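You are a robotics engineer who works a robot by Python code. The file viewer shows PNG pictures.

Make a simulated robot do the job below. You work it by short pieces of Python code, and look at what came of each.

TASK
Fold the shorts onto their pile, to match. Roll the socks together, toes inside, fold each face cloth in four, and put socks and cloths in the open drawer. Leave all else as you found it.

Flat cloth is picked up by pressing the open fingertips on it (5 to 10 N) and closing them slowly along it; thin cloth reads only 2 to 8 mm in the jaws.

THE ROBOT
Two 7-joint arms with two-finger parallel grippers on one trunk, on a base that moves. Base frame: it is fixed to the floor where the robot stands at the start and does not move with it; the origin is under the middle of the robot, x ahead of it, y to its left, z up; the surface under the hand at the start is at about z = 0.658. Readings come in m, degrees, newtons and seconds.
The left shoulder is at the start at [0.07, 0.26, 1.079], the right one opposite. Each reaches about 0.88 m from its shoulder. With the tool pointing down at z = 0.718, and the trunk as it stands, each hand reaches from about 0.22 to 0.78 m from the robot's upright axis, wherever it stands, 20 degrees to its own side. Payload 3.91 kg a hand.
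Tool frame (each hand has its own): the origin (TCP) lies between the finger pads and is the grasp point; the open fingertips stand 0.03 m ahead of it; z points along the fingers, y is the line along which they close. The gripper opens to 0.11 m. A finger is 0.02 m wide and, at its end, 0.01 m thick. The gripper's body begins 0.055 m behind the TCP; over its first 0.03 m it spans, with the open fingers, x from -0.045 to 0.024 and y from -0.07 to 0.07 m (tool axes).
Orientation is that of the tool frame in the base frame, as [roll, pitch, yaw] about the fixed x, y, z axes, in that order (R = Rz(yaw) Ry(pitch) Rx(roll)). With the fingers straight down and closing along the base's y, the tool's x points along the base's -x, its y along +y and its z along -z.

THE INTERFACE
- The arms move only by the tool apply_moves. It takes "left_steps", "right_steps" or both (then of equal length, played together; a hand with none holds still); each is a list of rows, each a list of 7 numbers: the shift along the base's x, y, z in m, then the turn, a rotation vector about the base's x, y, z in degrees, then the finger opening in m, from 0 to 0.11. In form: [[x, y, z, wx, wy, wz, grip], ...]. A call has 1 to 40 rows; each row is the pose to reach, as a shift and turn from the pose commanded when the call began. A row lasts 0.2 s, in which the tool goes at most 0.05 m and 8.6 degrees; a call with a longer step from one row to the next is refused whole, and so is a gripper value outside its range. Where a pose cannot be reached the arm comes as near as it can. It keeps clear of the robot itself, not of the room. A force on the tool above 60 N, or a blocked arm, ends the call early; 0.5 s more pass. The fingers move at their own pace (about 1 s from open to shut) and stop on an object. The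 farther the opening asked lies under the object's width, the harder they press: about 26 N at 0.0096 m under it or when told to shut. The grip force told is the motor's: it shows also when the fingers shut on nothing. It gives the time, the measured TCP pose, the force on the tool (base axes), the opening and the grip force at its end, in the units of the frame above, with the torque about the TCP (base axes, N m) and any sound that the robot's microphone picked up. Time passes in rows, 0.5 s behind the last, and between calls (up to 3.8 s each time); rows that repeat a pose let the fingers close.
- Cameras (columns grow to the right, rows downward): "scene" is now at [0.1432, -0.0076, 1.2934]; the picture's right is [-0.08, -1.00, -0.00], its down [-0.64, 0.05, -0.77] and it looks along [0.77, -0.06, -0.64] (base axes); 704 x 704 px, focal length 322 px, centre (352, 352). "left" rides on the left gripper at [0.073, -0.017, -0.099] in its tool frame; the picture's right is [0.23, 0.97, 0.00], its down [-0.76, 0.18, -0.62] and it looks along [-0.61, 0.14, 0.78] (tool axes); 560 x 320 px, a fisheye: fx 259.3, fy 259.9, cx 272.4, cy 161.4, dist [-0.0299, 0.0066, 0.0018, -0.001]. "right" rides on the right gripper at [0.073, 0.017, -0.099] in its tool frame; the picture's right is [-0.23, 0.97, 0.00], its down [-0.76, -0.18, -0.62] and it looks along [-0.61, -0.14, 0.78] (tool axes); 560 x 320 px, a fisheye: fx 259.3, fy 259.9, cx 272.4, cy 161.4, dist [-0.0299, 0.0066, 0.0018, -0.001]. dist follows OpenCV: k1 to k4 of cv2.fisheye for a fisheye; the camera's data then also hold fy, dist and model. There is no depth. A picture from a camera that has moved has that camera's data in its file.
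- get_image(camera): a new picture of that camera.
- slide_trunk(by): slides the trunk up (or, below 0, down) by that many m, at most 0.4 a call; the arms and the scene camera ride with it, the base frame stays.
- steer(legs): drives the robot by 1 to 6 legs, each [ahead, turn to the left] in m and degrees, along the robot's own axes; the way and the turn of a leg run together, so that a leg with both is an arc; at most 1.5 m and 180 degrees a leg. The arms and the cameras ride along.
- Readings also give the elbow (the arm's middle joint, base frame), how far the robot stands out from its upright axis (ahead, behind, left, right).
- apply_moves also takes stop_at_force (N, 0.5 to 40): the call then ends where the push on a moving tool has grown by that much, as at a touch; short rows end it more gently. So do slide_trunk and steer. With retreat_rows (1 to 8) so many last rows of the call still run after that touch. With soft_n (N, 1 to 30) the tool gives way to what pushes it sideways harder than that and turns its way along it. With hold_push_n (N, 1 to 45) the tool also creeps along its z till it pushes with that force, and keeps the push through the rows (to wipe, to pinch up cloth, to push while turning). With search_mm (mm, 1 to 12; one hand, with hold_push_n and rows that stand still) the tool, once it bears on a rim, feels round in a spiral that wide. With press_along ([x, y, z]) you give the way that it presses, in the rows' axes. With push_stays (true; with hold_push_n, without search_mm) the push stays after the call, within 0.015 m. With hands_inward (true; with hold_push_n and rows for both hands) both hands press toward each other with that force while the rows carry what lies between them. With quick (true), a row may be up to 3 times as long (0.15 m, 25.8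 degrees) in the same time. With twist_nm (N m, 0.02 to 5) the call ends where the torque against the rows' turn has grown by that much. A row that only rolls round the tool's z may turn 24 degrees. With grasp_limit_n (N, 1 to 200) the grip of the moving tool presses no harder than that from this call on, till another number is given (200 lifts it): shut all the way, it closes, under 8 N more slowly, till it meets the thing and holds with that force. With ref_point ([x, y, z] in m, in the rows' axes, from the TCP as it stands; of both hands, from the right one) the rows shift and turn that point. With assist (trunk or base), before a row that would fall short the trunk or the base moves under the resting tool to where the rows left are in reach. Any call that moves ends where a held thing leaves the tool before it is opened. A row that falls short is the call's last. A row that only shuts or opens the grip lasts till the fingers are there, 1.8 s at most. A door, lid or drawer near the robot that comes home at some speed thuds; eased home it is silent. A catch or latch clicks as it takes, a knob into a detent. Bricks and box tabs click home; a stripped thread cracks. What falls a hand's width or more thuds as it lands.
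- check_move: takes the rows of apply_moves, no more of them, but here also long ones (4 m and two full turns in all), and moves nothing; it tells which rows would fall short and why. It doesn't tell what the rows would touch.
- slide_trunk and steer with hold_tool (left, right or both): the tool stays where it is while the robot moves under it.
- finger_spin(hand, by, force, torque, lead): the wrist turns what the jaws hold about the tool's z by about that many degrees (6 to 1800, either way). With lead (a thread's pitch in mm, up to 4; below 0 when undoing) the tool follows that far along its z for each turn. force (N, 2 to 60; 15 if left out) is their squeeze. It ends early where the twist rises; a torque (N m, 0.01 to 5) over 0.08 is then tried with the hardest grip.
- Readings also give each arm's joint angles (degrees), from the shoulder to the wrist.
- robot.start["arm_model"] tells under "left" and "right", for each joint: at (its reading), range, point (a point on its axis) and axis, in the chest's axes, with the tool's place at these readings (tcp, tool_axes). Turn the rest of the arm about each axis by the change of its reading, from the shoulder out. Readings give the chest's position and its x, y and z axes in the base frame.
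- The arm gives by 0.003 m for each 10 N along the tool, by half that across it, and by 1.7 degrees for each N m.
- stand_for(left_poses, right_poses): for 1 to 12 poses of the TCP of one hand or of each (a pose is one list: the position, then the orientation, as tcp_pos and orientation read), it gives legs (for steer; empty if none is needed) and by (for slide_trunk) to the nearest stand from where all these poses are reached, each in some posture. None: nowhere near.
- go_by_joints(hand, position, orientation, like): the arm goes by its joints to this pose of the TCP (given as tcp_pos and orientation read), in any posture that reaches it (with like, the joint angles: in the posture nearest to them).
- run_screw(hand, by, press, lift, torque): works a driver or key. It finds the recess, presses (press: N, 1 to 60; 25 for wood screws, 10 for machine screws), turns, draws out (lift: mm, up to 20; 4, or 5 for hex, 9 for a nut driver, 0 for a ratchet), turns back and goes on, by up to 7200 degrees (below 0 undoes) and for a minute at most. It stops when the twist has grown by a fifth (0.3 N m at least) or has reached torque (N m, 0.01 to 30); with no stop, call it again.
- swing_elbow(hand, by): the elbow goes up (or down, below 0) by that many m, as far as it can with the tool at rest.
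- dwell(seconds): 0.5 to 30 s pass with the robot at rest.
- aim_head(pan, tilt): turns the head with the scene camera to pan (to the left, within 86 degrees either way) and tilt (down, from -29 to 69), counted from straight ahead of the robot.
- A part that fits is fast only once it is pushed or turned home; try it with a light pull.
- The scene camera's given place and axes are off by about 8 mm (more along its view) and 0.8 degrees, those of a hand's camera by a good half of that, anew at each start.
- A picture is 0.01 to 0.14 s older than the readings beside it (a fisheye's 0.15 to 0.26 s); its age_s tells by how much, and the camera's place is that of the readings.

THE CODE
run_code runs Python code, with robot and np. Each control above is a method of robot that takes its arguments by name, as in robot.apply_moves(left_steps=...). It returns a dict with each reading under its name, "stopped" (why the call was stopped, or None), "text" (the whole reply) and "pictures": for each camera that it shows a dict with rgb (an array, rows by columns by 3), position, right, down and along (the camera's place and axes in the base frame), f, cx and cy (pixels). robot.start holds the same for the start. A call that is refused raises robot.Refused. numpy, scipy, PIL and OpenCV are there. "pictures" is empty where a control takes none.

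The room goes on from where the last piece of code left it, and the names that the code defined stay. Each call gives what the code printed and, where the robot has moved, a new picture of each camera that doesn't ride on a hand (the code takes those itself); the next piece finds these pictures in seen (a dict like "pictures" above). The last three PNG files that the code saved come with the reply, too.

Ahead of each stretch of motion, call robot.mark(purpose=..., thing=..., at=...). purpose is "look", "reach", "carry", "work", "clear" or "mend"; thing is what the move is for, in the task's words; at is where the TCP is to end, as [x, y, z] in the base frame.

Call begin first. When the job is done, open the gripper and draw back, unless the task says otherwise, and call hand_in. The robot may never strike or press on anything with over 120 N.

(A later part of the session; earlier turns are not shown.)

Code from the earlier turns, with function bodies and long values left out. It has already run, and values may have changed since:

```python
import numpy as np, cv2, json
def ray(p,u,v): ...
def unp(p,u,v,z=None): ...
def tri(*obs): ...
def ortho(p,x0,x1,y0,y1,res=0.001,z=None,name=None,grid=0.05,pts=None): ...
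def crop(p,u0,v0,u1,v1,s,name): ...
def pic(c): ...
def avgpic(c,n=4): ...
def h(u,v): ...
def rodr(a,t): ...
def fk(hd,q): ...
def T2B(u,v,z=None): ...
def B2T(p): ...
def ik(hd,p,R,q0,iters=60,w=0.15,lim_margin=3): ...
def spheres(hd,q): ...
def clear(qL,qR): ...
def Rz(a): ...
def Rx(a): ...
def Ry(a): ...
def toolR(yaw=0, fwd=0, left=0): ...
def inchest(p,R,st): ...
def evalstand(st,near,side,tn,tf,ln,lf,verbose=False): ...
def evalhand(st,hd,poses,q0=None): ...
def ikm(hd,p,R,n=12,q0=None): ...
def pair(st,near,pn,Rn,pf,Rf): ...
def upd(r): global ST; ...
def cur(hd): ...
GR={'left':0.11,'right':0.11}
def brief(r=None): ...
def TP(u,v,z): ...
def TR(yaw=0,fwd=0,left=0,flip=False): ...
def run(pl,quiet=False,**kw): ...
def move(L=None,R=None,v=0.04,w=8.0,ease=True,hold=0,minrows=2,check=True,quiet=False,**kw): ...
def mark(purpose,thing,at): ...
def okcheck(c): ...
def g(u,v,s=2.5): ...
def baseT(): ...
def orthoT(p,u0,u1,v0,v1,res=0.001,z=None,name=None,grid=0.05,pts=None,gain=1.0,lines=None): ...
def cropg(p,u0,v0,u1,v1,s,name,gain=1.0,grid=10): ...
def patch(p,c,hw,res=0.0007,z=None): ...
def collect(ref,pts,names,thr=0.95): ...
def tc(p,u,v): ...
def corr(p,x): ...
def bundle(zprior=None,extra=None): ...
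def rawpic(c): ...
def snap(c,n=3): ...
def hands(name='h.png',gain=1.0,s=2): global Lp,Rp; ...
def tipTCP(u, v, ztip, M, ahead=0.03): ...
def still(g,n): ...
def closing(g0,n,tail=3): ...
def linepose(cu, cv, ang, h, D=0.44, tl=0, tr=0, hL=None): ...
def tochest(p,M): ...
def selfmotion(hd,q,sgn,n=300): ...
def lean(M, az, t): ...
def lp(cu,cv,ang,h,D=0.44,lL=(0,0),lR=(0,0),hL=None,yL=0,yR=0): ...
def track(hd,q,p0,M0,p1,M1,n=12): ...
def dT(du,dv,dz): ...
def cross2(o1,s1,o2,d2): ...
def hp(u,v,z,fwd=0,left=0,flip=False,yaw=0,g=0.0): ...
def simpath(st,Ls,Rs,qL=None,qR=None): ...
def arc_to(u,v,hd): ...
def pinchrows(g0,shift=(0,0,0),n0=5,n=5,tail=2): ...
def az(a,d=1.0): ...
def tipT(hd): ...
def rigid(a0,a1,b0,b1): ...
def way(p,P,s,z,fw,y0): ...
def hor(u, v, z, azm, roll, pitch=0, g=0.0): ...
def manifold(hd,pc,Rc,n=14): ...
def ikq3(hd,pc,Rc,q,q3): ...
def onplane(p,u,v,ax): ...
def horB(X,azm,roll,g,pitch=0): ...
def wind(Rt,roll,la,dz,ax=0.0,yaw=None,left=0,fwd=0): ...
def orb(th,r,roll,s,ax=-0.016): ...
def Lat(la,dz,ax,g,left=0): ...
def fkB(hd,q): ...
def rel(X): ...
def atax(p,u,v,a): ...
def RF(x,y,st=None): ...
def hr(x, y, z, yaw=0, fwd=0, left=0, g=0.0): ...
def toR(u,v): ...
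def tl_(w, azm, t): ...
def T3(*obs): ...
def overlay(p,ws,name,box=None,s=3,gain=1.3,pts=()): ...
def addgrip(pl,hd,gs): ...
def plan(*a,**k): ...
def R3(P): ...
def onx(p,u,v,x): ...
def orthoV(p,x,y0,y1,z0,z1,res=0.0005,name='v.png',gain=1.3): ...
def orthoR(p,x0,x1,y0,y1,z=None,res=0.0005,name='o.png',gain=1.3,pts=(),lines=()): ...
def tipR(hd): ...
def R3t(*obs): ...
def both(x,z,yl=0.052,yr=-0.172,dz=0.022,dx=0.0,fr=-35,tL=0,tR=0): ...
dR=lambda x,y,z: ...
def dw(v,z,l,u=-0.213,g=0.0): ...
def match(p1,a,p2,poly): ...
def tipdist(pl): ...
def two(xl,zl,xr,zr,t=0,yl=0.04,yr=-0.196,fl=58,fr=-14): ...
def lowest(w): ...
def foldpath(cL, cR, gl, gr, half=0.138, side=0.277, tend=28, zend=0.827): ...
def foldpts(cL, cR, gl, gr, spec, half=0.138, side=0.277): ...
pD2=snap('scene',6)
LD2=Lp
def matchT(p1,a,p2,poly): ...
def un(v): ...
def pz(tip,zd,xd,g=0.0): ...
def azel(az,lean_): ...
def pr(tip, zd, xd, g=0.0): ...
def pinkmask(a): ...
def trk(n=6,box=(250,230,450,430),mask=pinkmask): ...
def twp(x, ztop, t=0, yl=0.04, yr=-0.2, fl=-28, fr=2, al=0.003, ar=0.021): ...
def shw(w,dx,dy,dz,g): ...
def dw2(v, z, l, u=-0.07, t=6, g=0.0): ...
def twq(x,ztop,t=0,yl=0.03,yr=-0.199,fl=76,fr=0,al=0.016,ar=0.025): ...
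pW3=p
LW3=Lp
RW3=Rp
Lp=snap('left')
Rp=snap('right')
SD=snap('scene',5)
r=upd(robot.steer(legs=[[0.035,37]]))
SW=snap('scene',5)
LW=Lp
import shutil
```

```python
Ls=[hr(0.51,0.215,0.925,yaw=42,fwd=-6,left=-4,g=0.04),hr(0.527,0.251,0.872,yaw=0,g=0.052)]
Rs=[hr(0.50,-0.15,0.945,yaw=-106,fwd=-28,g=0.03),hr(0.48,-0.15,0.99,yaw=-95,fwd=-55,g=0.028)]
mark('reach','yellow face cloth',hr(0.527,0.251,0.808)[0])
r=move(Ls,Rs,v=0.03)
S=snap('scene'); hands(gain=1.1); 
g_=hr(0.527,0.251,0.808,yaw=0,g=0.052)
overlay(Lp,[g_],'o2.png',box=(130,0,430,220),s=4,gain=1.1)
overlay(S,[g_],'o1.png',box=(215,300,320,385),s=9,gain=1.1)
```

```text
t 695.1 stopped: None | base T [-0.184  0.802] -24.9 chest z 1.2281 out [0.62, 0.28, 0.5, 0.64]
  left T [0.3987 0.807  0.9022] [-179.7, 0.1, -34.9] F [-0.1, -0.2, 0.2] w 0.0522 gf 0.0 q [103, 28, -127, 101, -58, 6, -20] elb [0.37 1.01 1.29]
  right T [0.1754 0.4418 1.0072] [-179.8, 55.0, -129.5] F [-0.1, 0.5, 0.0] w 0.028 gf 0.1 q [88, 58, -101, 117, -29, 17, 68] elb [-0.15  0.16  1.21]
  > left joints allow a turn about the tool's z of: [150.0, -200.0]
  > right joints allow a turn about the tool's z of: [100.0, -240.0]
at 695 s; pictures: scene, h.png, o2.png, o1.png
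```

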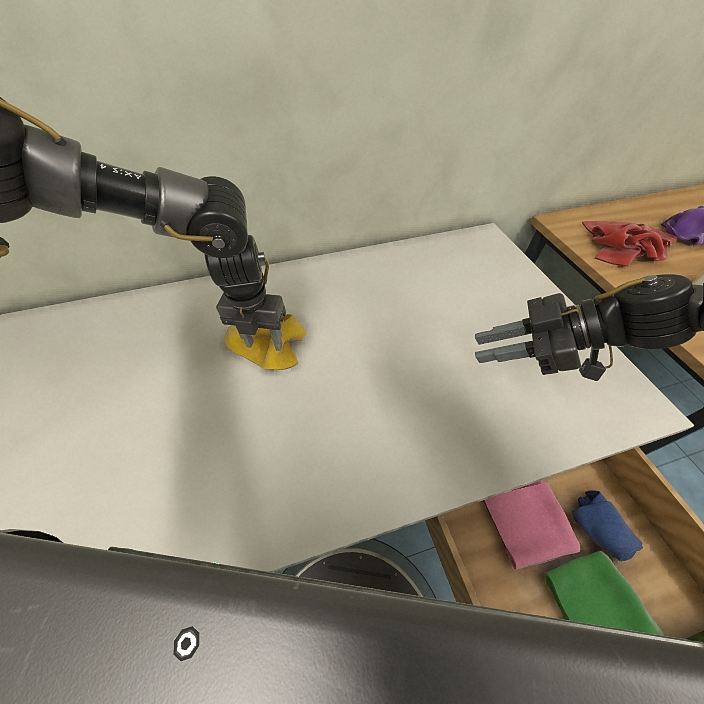

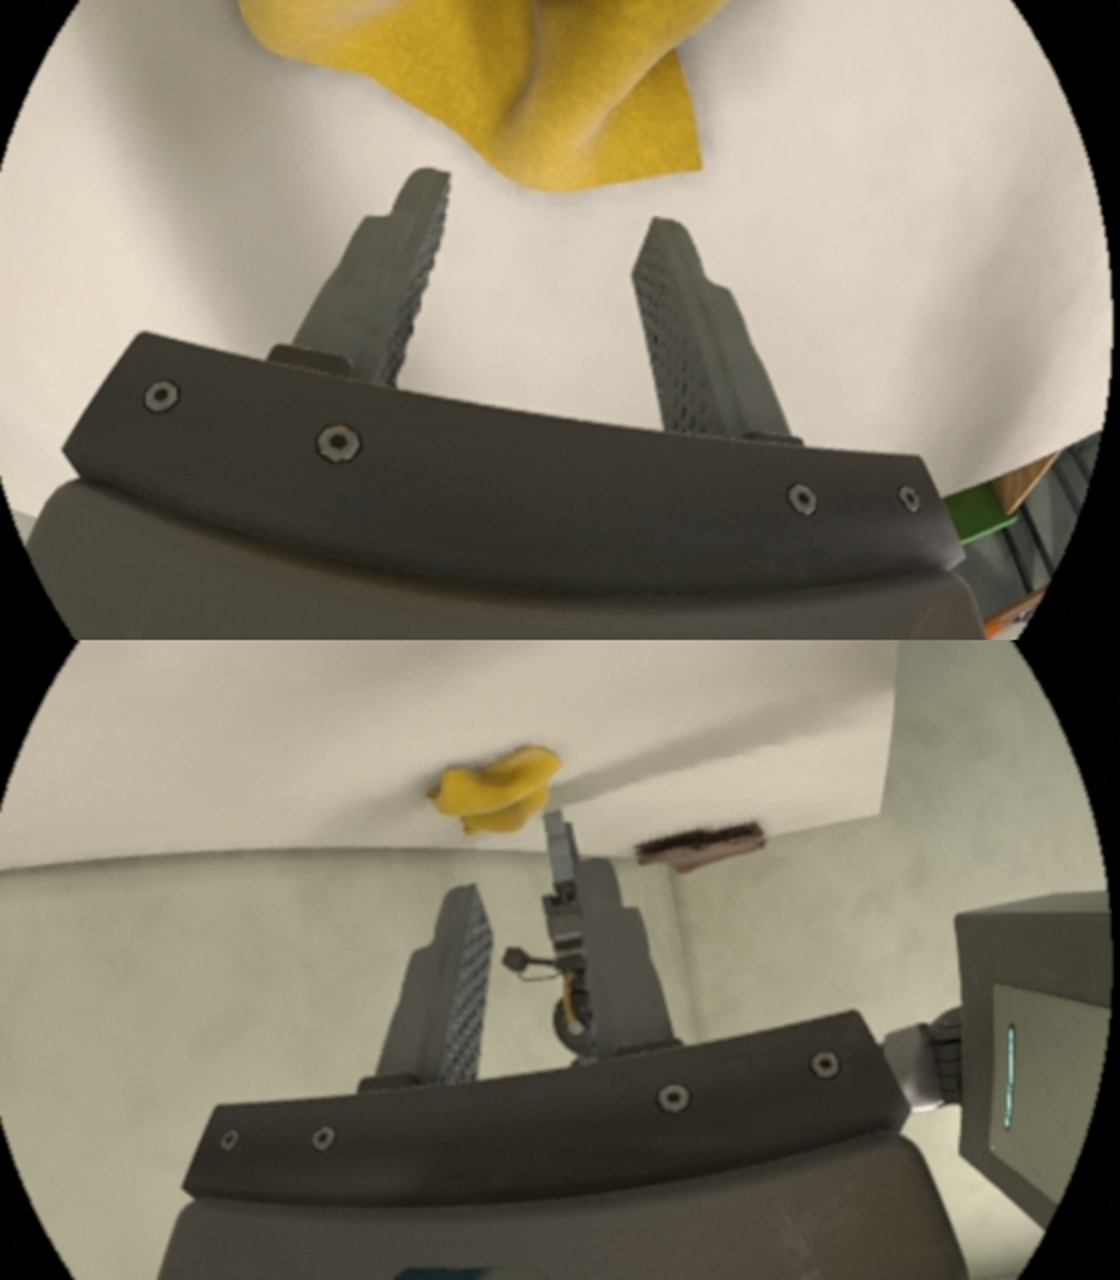

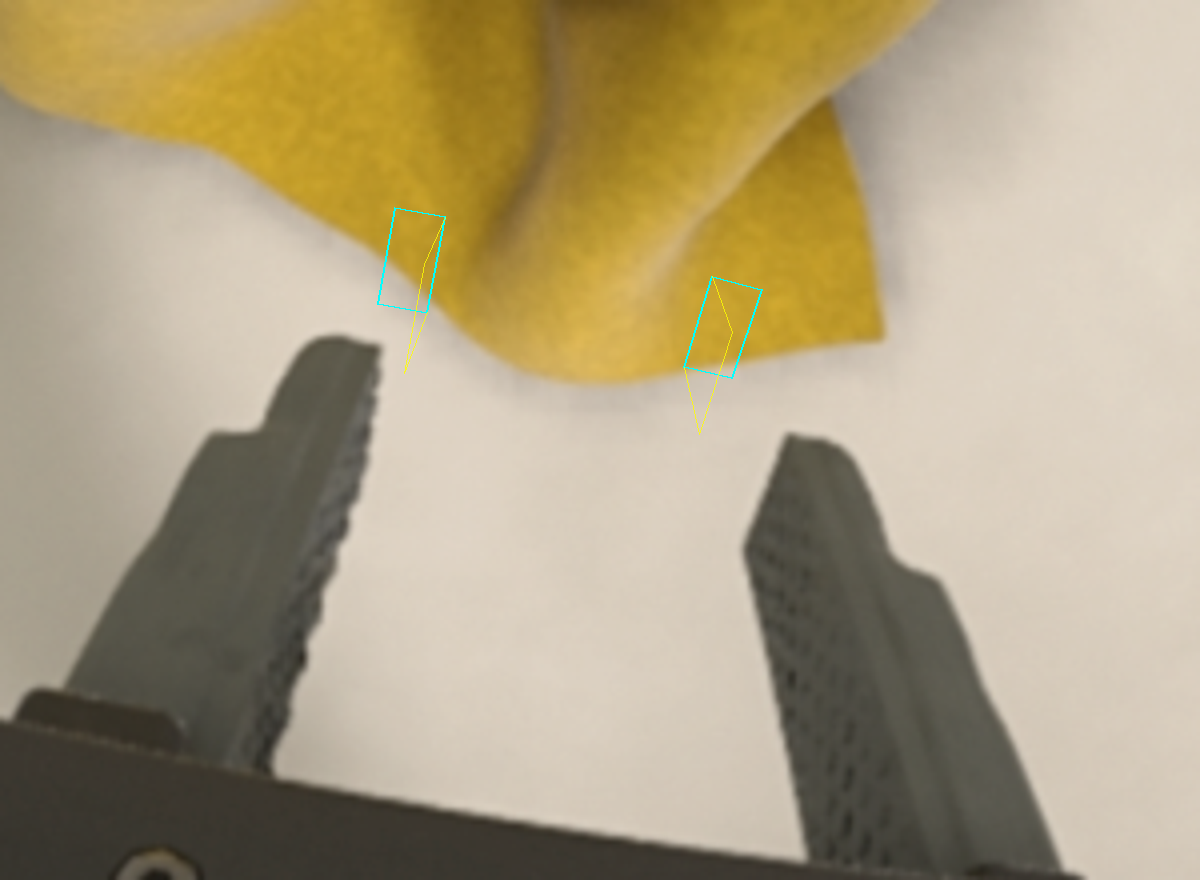

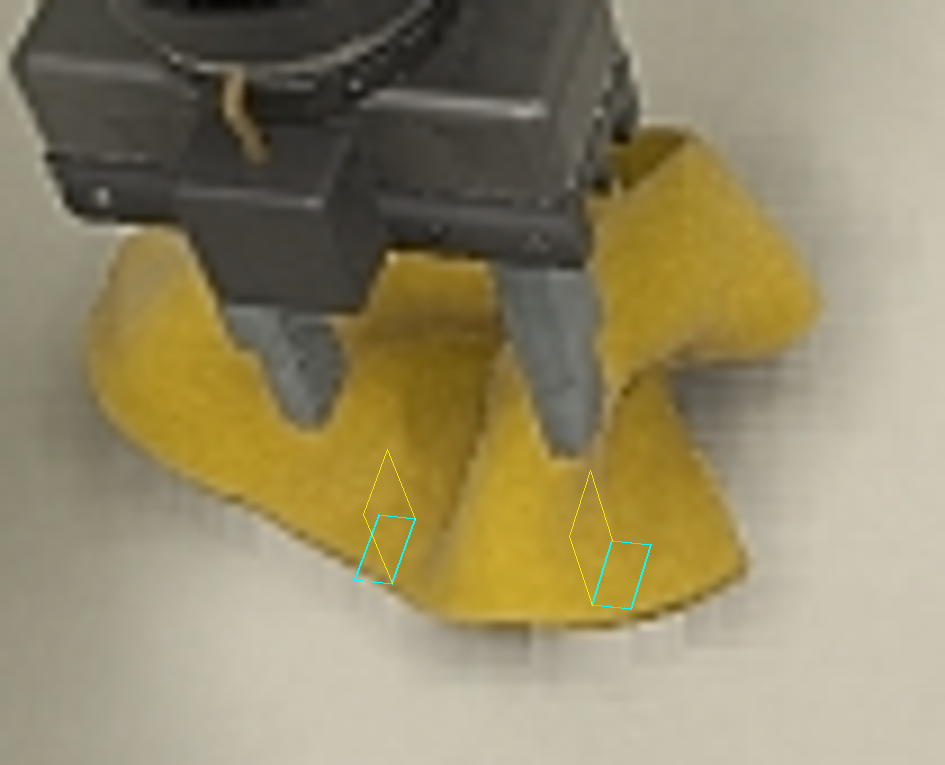

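```python
print(tipR('left'),tipR('right'),GR)
g_=hr(0.541,0.251,0.813,yaw=0,g=0.052)
mark('reach','yellow face cloth',g_[0])
r=move([hr(0.539,0.251,0.845,yaw=0,g=0.052),g_],None,v=0.02)
r=run(dict(left_steps=pinchrows(0.052,n0=3,n=5,tail=2)),hold_push_n=5,grasp_limit_n=14)
S=snap('scene'); hands(gain=1.1); cropg(S,215,300,320,385,9,'s.png',1.1); print(tipR('left'))
```

```text
[0.5267 0.25   0.8722] [ 0.4801 -0.1509  0.99  ] {'left': 0.052, 'right': 0.028}
t 696.5 stopped: None | base T [-0.184  0.802] -24.9 chest z 1.2267 out [0.64, 0.28, 0.5, 0.64]
  left T [0.4125 0.8029 0.843 ] [179.8, 0.0, -34.8] F [0.0, -0.1, 0.2] w 0.0522 gf 0.1 q [94, 28, -125, 92, -57, 3, -26] elb [0.37 1.   1.24]
  right T [0.1756 0.4421 1.0072] [-179.9, 54.9, -129.6] F [-0.3, 0.6, 0.1] w 0.028 gf 0.1 q [89, 58, -102, 117, -28, 17, 69] elb [-0.15  0.16  1.22]
  > left joints allow a turn about the tool's z of: [150.0, -200.0]
t 700.7 stopped: None | base T [-0.184  0.802] -24.9 chest z 1.2267 out [0.64, 0.28, 0.49, 0.64]
  left T [0.4124 0.8019 0.8343] [179.8, -0.1, -34.8] F [-0.1, 0.5, 5.3] w 0.0059 gf 14.9 q [93, 27, -125, 91, -56, 2, -26] elb [0.37 1.   1.23]
  right T [0.175  0.442  1.0074] [-179.8, 54.9, -129.6] F [-0.2, 0.5, 0.3] w 0.028 gf 0.0 q [89, 58, -102, 117, -28, 17, 69] elb [-0.15  0.16  1.22]
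  > left joints allow a turn about the tool's z of: [150.0, -210.0]
[0.5414 0.2509 0.8043]
at 701 s; pictures: scene, h.png, s.png
```

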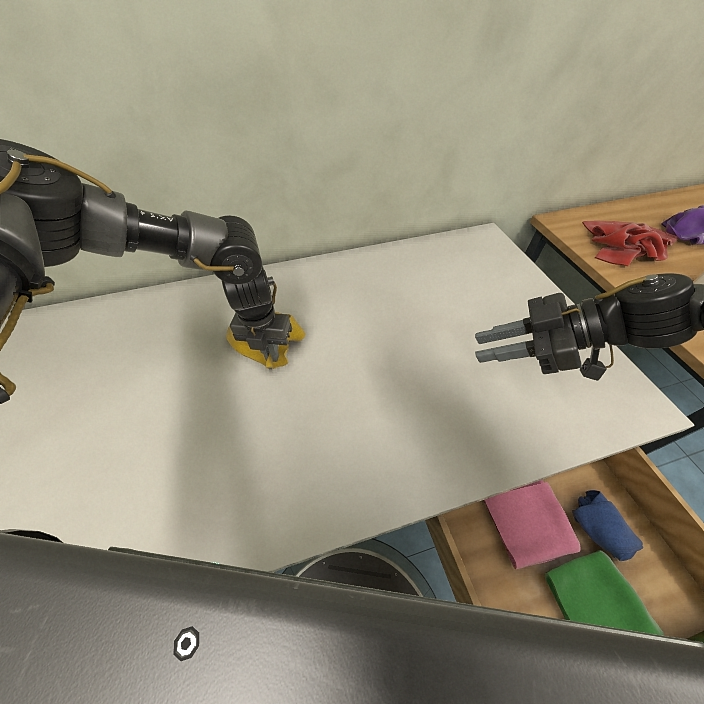

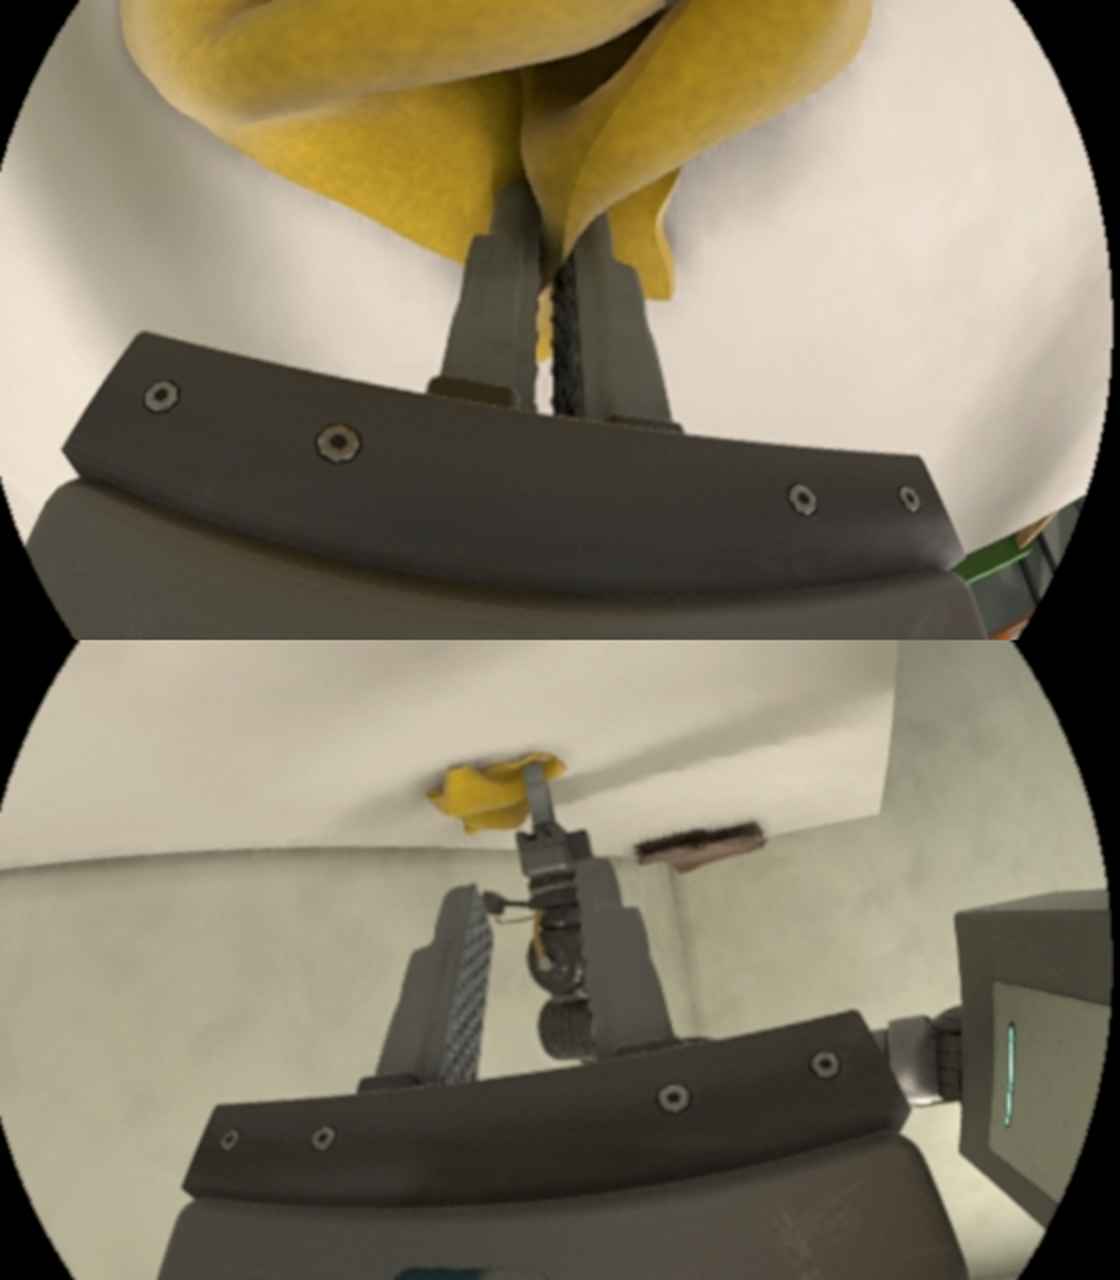

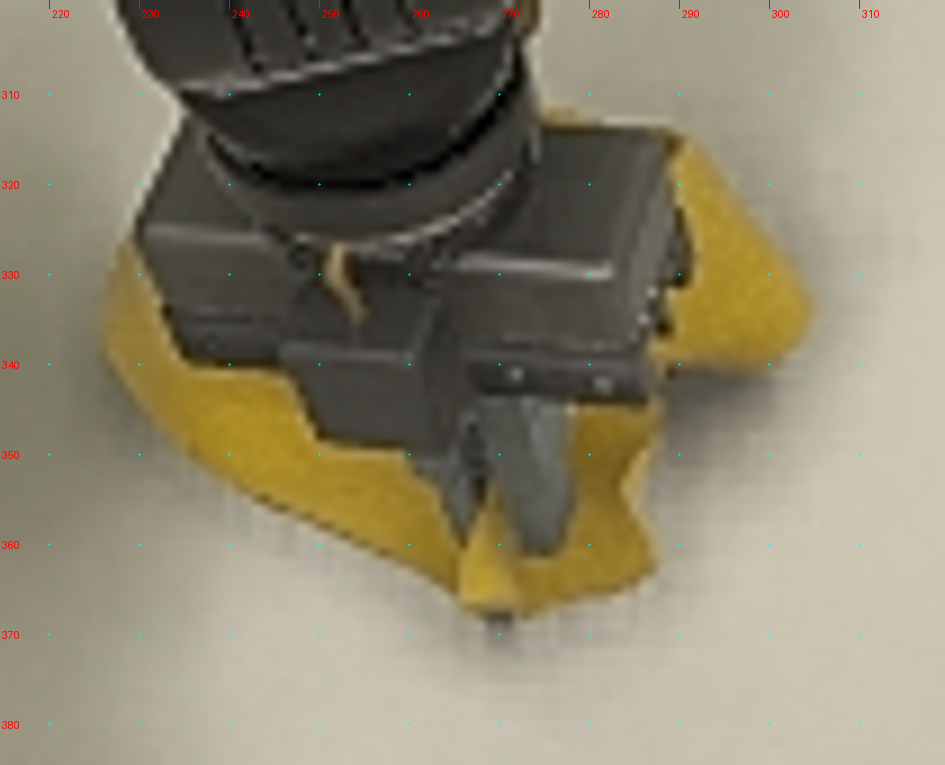

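```python
print(tipR('left'),GR)
Ls=[hr(0.543,0.251,0.86,yaw=0),hr(0.545,0.225,0.98,yaw=18,fwd=0),hr(0.53,0.15,1.11,yaw=55,fwd=-10),hr(0.505,0.075,1.185,yaw=88,fwd=-22)]
pl=plan(Ls,None,v=0.026,w=6); c=robot.check_move(**pl); print(len(pl['left_steps']),c['text'][:300])
if okcheck(c):
    mark('carry','yellow face cloth',Ls[-1][0]); r=run(pl)
```

```text
[0.5414 0.2509 0.8043] {'left': 0.0, 'right': 0.028}
21 every row is in reach
t 705.3 stopped: None | base T [-0.184  0.802] -24.9 chest z 1.2272 out [0.56, 0.28, 0.46, 0.64]
  left T [0.3109 0.6682 1.2111] [179.9, 22.0, 53.3] F [0.2, 0.3, -0.3] w 0.0056 gf 13.6 q [123, 25, -96, 100, -68, 36, 84] elb [0.32 1.   1.42]
  right T [0.1755 0.442  1.0072] [-179.9, 54.9, -129.6] F [-0.1, 0.5, 0.2] w 0.028 gf 0.1 q [89, 58, -102, 117, -28, 17, 69] elb [-0.15  0.16  1.22]
  > left joints allow a turn about the tool's z of: [270.0, -90.0]
at 705 s; pictures: scene
```

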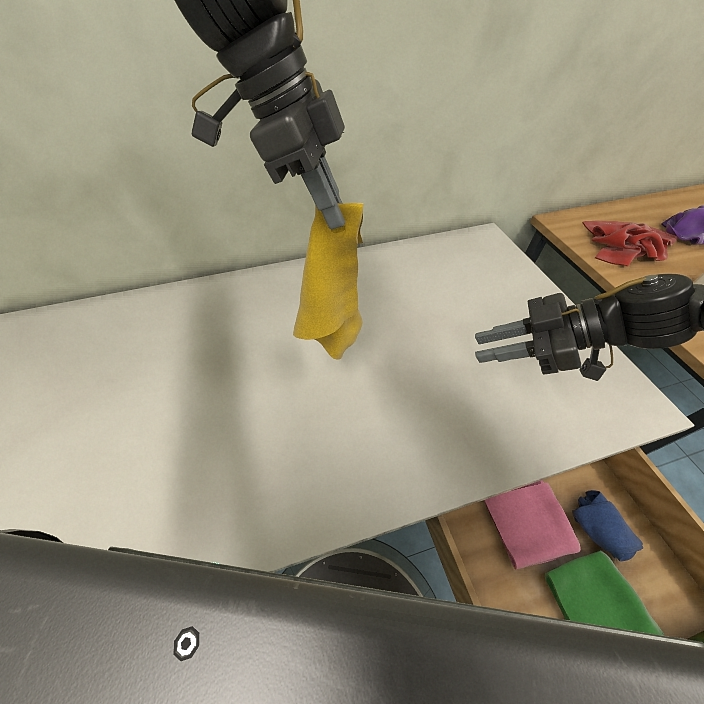

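```python
S=snap('scene',4); cropg(S,275,185,385,375,6,'s.png',1.1)
hands(gain=1.1); cropg(Rp,220,30,340,220,6,'r.png',1.0)
```

```text
at 708 s; pictures: s.png, h.png, r.png
```

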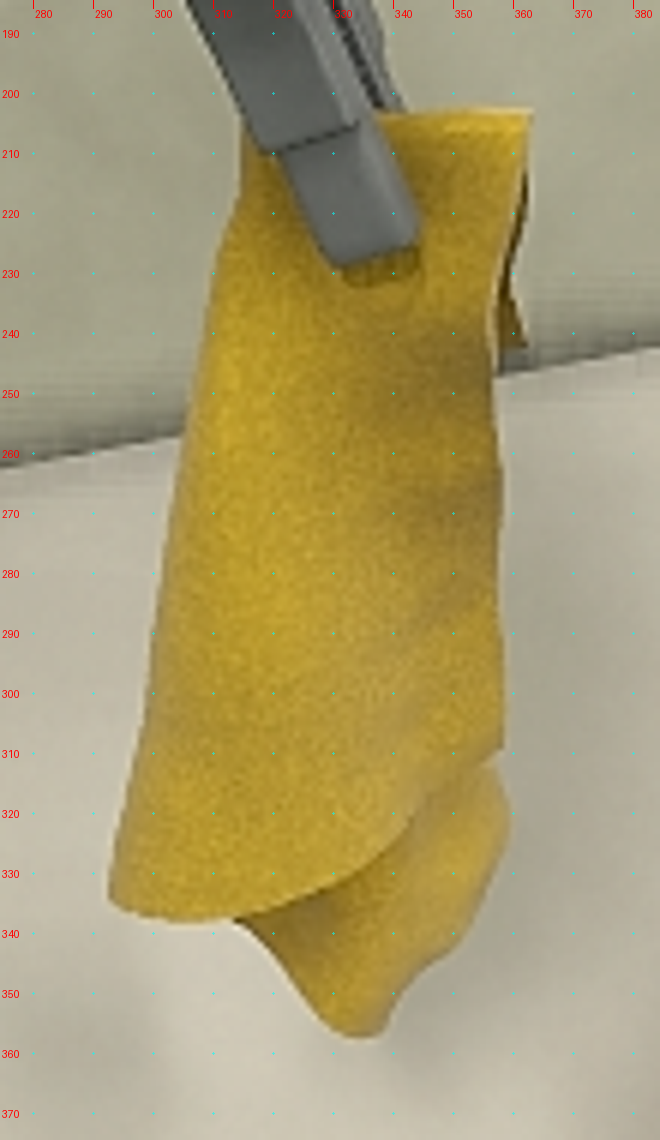

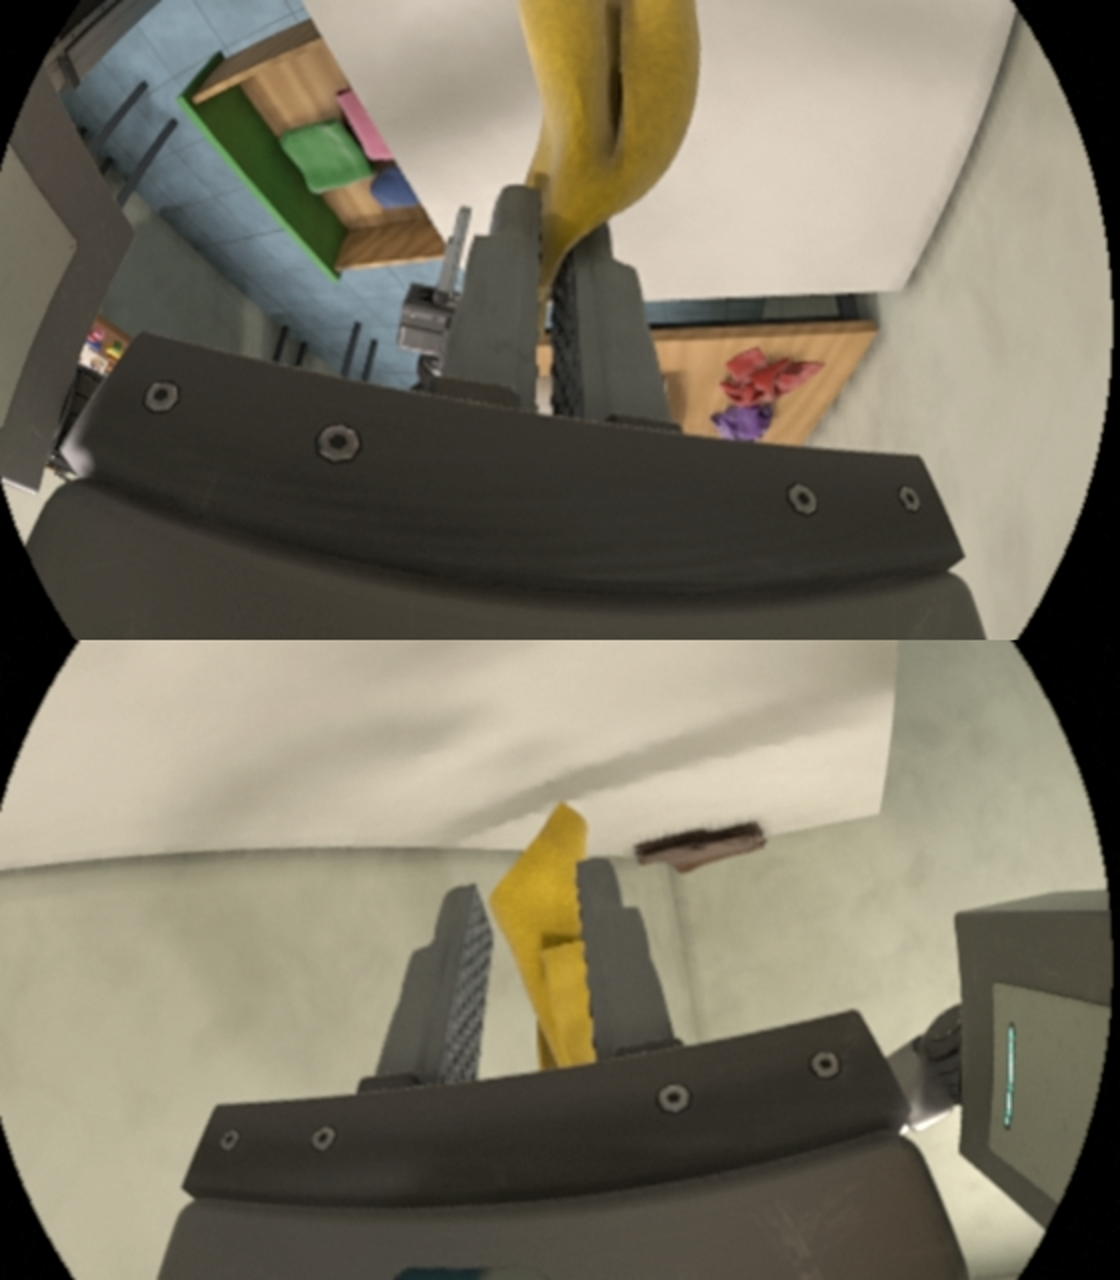

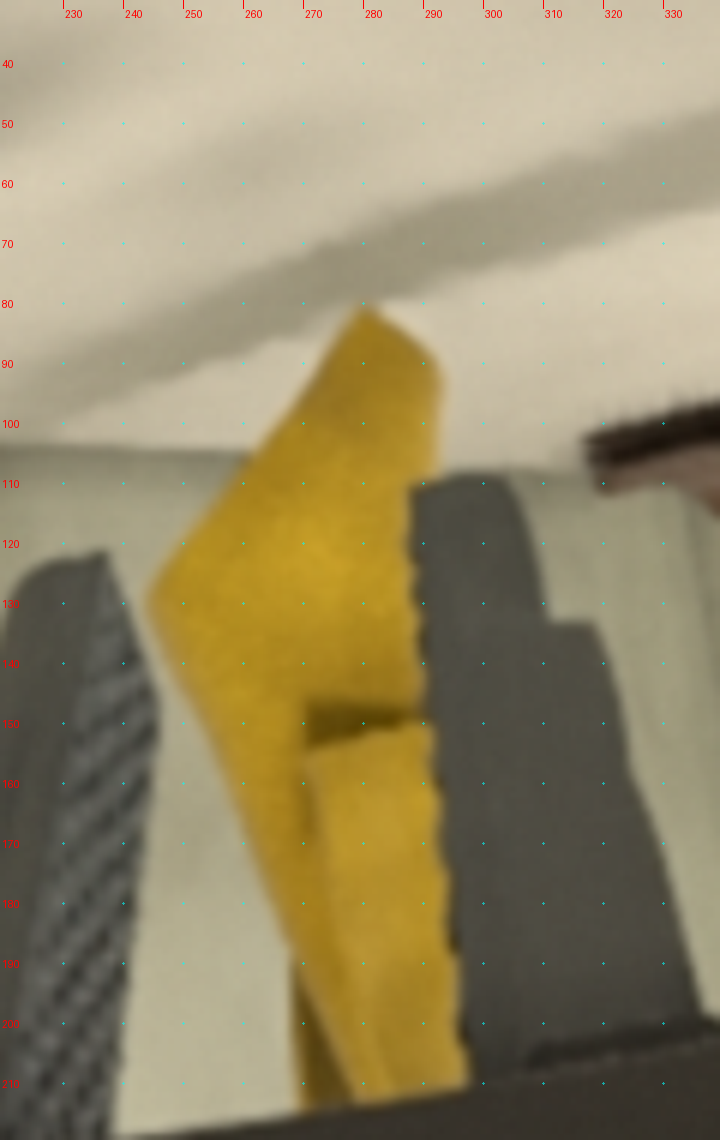

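```python
B=R3t((S,358,309),(Rp,270.5,154))
up=[(270.5,154),(273,170),(276,190),(279,210)]
for a in [(358,298),(357.5,285),(358,270)]:
    print('up',match(S,a,Rp,up))
lo=[(270.5,154),(280,151.5),(290,149.5),(300,147)]
for a in [(352,312.5),(346,317),(340,323.5)]:
    print('lo',match(S,a,Rp,lo))
print('lowest',match(Rp,(280,80.5),S,[(312,337),(322,348),(330,356),(336,357),(340,349),(350,342),(359,322)]))
print('far',match(Rp,(244,129),S,[(312,337),(322,348),(330,356),(336,357),(340,349),(350,342),(359,322),(357,312)]))
for a in [(270,97),(260,108),(252,118)]:
    print('far edge',match(Rp,a,S,[(336,357),(340,349),(350,342),(359,322),(357,312)]))
print(R3(np.array(S['position'])),R3(np.array(Rp['position'])),tipR('left'))
```

```text
[0.5249 0.0509 1.0077] [0.0003 0.0003]
up (array([0.5258, 0.0513, 1.0333]), 0.0002, array([273.3, 172. ]))
up (array([0.5271, 0.0525, 1.0608]), 0.0001, array([276.2, 191. ]))
up (array([0.5285, 0.0523, 1.0894]), 0.0005, array([279., 210.]))
lo (array([0.5167, 0.0603, 1.0069]), 0.0001, array([277.2, 152.2]))
lo (array([0.5051, 0.0691, 1.0067]), 0.0, array([286. , 150.3]))
lo (array([0.4896, 0.0772, 1.0061]), 0.0001, array([297. , 147.8]))
lowest (array([0.4974, 0.0949, 0.8965]), 0.0, array([333.6, 356.6]))
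far (array([0.5577, 0.0559, 0.9646]), 0.0002, array([357.1, 312.5]))
far edge (array([0.513 , 0.0669, 0.925 ]), 0.0002, array([348.5, 343. ]))
far edge (array([0.529 , 0.0574, 0.9398]), 0.0003, array([354.5, 332. ]))
far edge (array([0.5418, 0.0512, 0.9524]), 0.0003, array([358.6, 323. ]))
[0.13434537 0.00878746 1.41454355] [ 0.44395317 -0.30385261  1.00177196] [0.5053 0.0758 1.1833]
at 708 s; pictures: none, as the robot has not moved
```

```python
Ls=[hr(0.50,0.045,1.19,yaw=44,fwd=-20)]
mark('carry','yellow face cloth',Ls[-1][0])
r=move(Ls,None,v=0.01,w=4)
```

```text
t 710.5 stopped: None | base T [-0.184  0.802] -24.9 chest z 1.2284 out [0.61, 0.28, 0.37, 0.64]
  left T [0.2971 0.6351 1.2185] [180.0, 20.0, 9.2] F [0.0, 0.2, -0.2] w 0.0056 gf 14.1 q [129, 9, -112, 82, -68, 58, 32] elb [0.28 0.91 1.46]
  right T [0.1752 0.4414 1.007 ] [-179.9, 55.0, -129.6] F [-0.2, 0.1, 0.3] w 0.028 gf 0.0 q [89, 58, -102, 117, -28, 17, 68] elb [-0.15  0.16  1.22]
  > left joints allow a turn about the tool's z of: [240.0, -140.0]
at 711 s; pictures: scene
```

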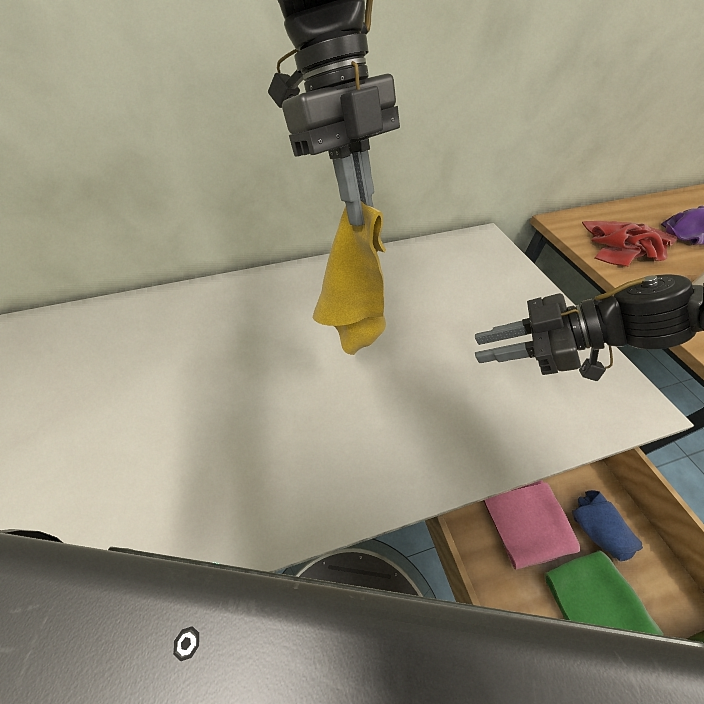

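```python
def ymask(a):
    a=a.astype(int); return (a[...,0]-a[...,2]>55)&(a[...,1]-a[...,2]>40)
trk(3,box=(290,180,420,400),mask=ymask)
S=snap('scene',4); cropg(S,300,185,410,375,6,'s.png',1.1)
hands(gain=1.1); cropg(Rp,210,30,330,220,6,'r.png',1.0)
```

```text
None 353.9 283.0 (np.int64(385), np.int64(326)) (np.int64(312), np.int64(319))
None 353.8 283.0 (np.int64(384), np.int64(328)) (np.int64(312), np.int64(318))
None 353.8 283.0 (np.int64(384), np.int64(327)) (np.int64(312), np.int64(318))
at 712 s; pictures: s.png, h.png, r.png
```

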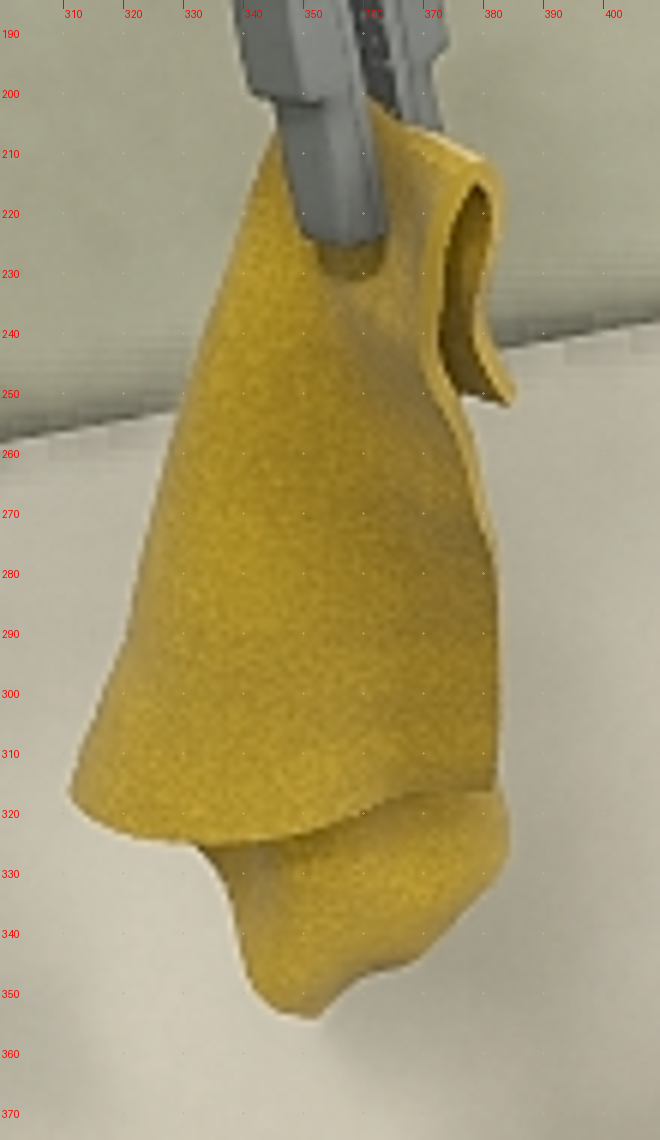

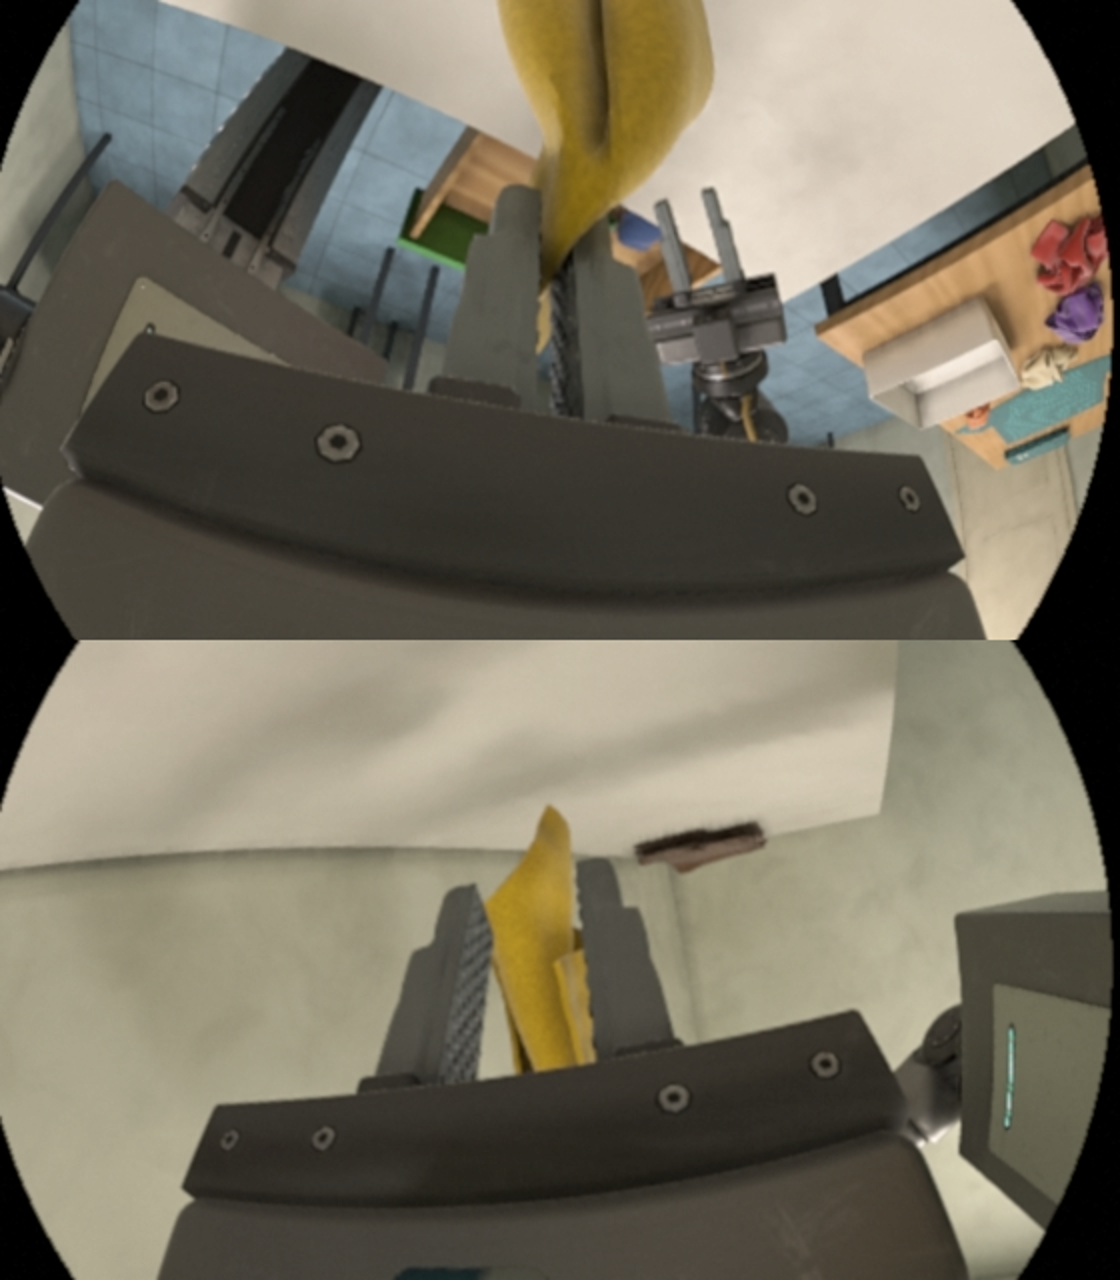

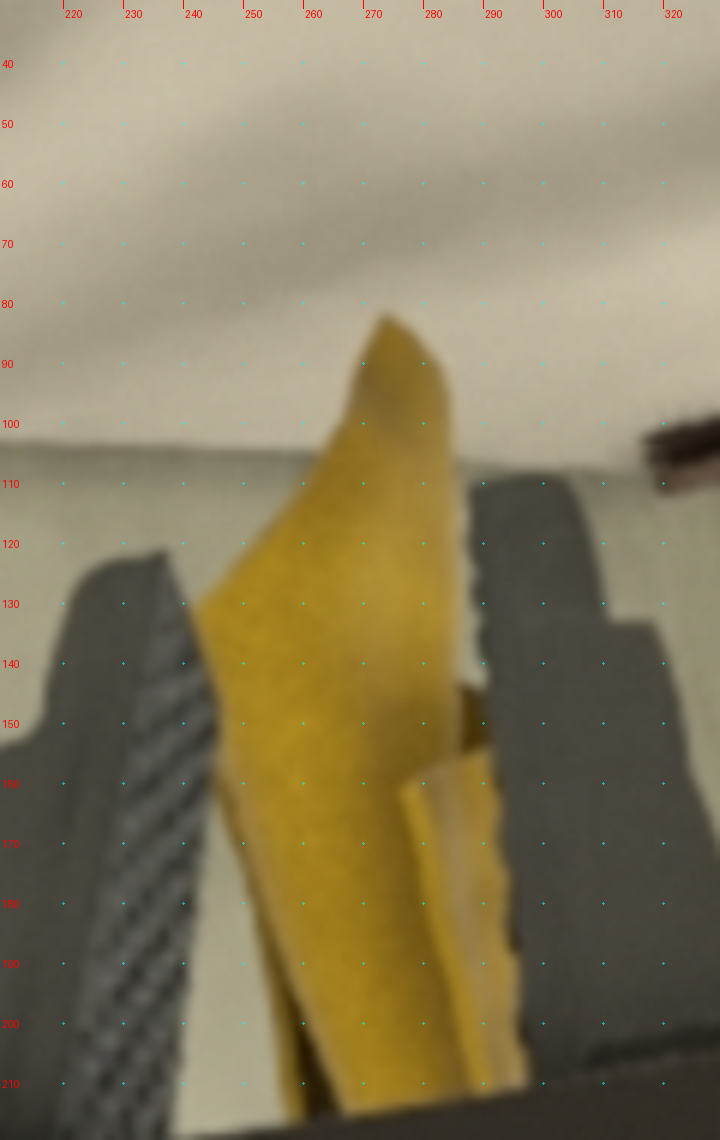

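```python
# earlier head view, expressed as if the cloth had stayed as it hangs now
t0=R3i=None
def r2b(x): 
    u,v=RF(x[0],x[1]); return TP(u,v,x[2])
tipA=r2b([0.5053,0.0758,1.1833]); tipB=r2b(tipR('left'))
Q=Rz(-44.1)
S0=dict(S); S0['position']=list(tipB+Q@(np.array(S['position'])-tipA))
for k in('right','down','along'): S0[k]=list(Q@np.array(S[k]))
print('A');A=R3t((S0,362,242.3),(S,385,252))
print('ridge end');R3t((S0,362.5,203),(S,381,212))
print('Bp');R3t((S0,358,309),(S,382,316),(Rp,276,161))
print('A edge',[match(S0,a,S,[(385,252),(379,241),(379.5,233),(382,222),(381,212)]) for a in [(359.5,234),(360,226),(362,215)]])
print('near edge',[match(S0,a,S,[(381,212),(373,222),(371,238),(372,245),(376,255),(380,270)]) for a in [(359,218),(356.5,232),(356,243),(357,255)]])
print('A lower',match(S0,(357.5,242),S,[(385,252),(380,251),(374,250)]))
print('lowest');R3t((S,351,354),(Rp,274,82))
for a in [(267,100),(260,112),(242,131)]: print(match(Rp,a,S,[(351,354),(358,347),(368,345),(378,335),(384,326),(383,317)]))
for a in [(279,86),(283,91)]: print(match(Rp,a,S,[(351,354),(345,353),(341,349),(338,335)]))
print(tipR('left'))
cropg(S,355,200,400,265,16,'s.png',1.3)
```

```text
A
[0.4893 0.013  1.1551] [0.0009 0.0009]
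ridge end
[0.4792 0.0213 1.2169] [0.0005 0.0005]
Bp
[0.5064 0.008  1.0138] [0.0065 0.0023 0.0043]
A edge [(array([0.4856, 0.0202, 1.1719]), 0.0001, array([379.9, 242.6])), (array([0.4832, 0.0215, 1.185 ]), 0.0001, array([379.4, 234.6])), (array([0.4818, 0.0198, 1.2004]), 0.0001, array([381.6, 223.6]))]
near edge [(array([0.4749, 0.0297, 1.2031]), 0.0001, array([372.7, 224.4])), (array([0.4779, 0.0311, 1.183 ]), 0.0, array([371., 238.])), (array([0.4843, 0.027 , 1.1616]), 0.0, array([374., 250.])), (array([0.4906, 0.0202, 1.1354]), 0.0001, array([378.4, 264. ]))]
A lower (array([0.4992, 0.013 , 1.149 ]), 0.0, array([385., 252.]))
lowest
[0.5021 0.0607 0.9058] [0.0001 0.0001]
(array([0.51  , 0.0254, 0.9366]), 0.0001, array([370., 343.]))
(array([0.5191, 0.0115, 0.9525]), 0.0001, array([378.3, 334.6]))
(array([0.5452, 0.006 , 0.9718]), 0.0001, array([383. , 317.4]))
(array([0.4961, 0.0599, 0.9137]), 0.0003, array([351., 354.]))
(array([0.4929, 0.0698, 0.9199]), 0.0, array([345.6, 353.1]))
[0.4997 0.0441 1.1903]
at 712 s; pictures: s.png
```

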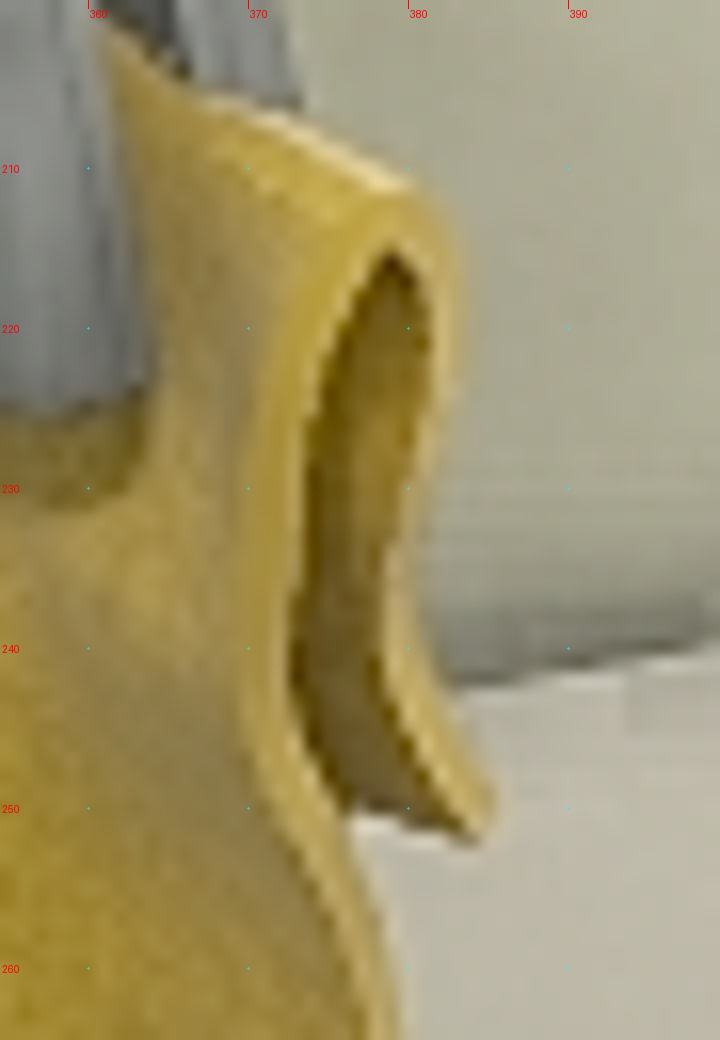

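```python
def upw(tip,az,el,g):
    z_=np.array([np.cos(np.radians(az))*np.cos(np.radians(el)),np.sin(np.radians(az))*np.cos(np.radians(el)),np.sin(np.radians(el))])
    return pr(tip,z_,(0,0,-1),g)
Ls=[hr(0.50,0.05,1.255,yaw=34,fwd=-20,left=-4),hr(0.50,0.055,1.31,yaw=25,fwd=-20,left=-8)]
Rs=[upw((0.49,-0.085,0.99),88,-4,0.03),upw((0.50,-0.02,1.0),92,27,0.03)]
simpath((*baseT(),1.228),Ls+[Ls[-1]],Rs+[upw((0.50,0.075,1.05),92,27,0.03)])
pl=plan(Ls,Rs,v=0.014,w=6); c=robot.check_move(**pl); print(len(pl['left_steps']),c['text'][:500])
print(lowest(Rs[-1]))
```

```text
l [138, 4, -123, 74, -66, 73, 16] e0.000/0 d0.560 elb[0.23 0.9  1.5 ] r [49, 49, -68, 105, -20, 32, 54] e0.000/0 d0.471 elb[-0.15  0.2   1.06] [0.293 0.107]
 l [145, 0, -134, 67, -60, 87, 4] e0.000/0 d0.583 elb[0.19 0.89 1.53] r [37, 30, -63, 86, -3, 55, 53] e0.000/0 d0.548 elb[-0.1   0.29  0.97] [0.325 0.075]
 l [145, 0, -134, 67, -60, 87, 4] e0.000/0 d0.583 elb[0.19 0.89 1.53] r [42, 21, -64, 89, -4, 42, 53] e0.000/0 d0.536 elb[-0.05  0.33  0.97] [0.257 0.075]
12 every row is in reach
(array([ 0.538, -0.11 ,  0.849]), np.float64(1.002))
at 712 s; pictures: scene
```

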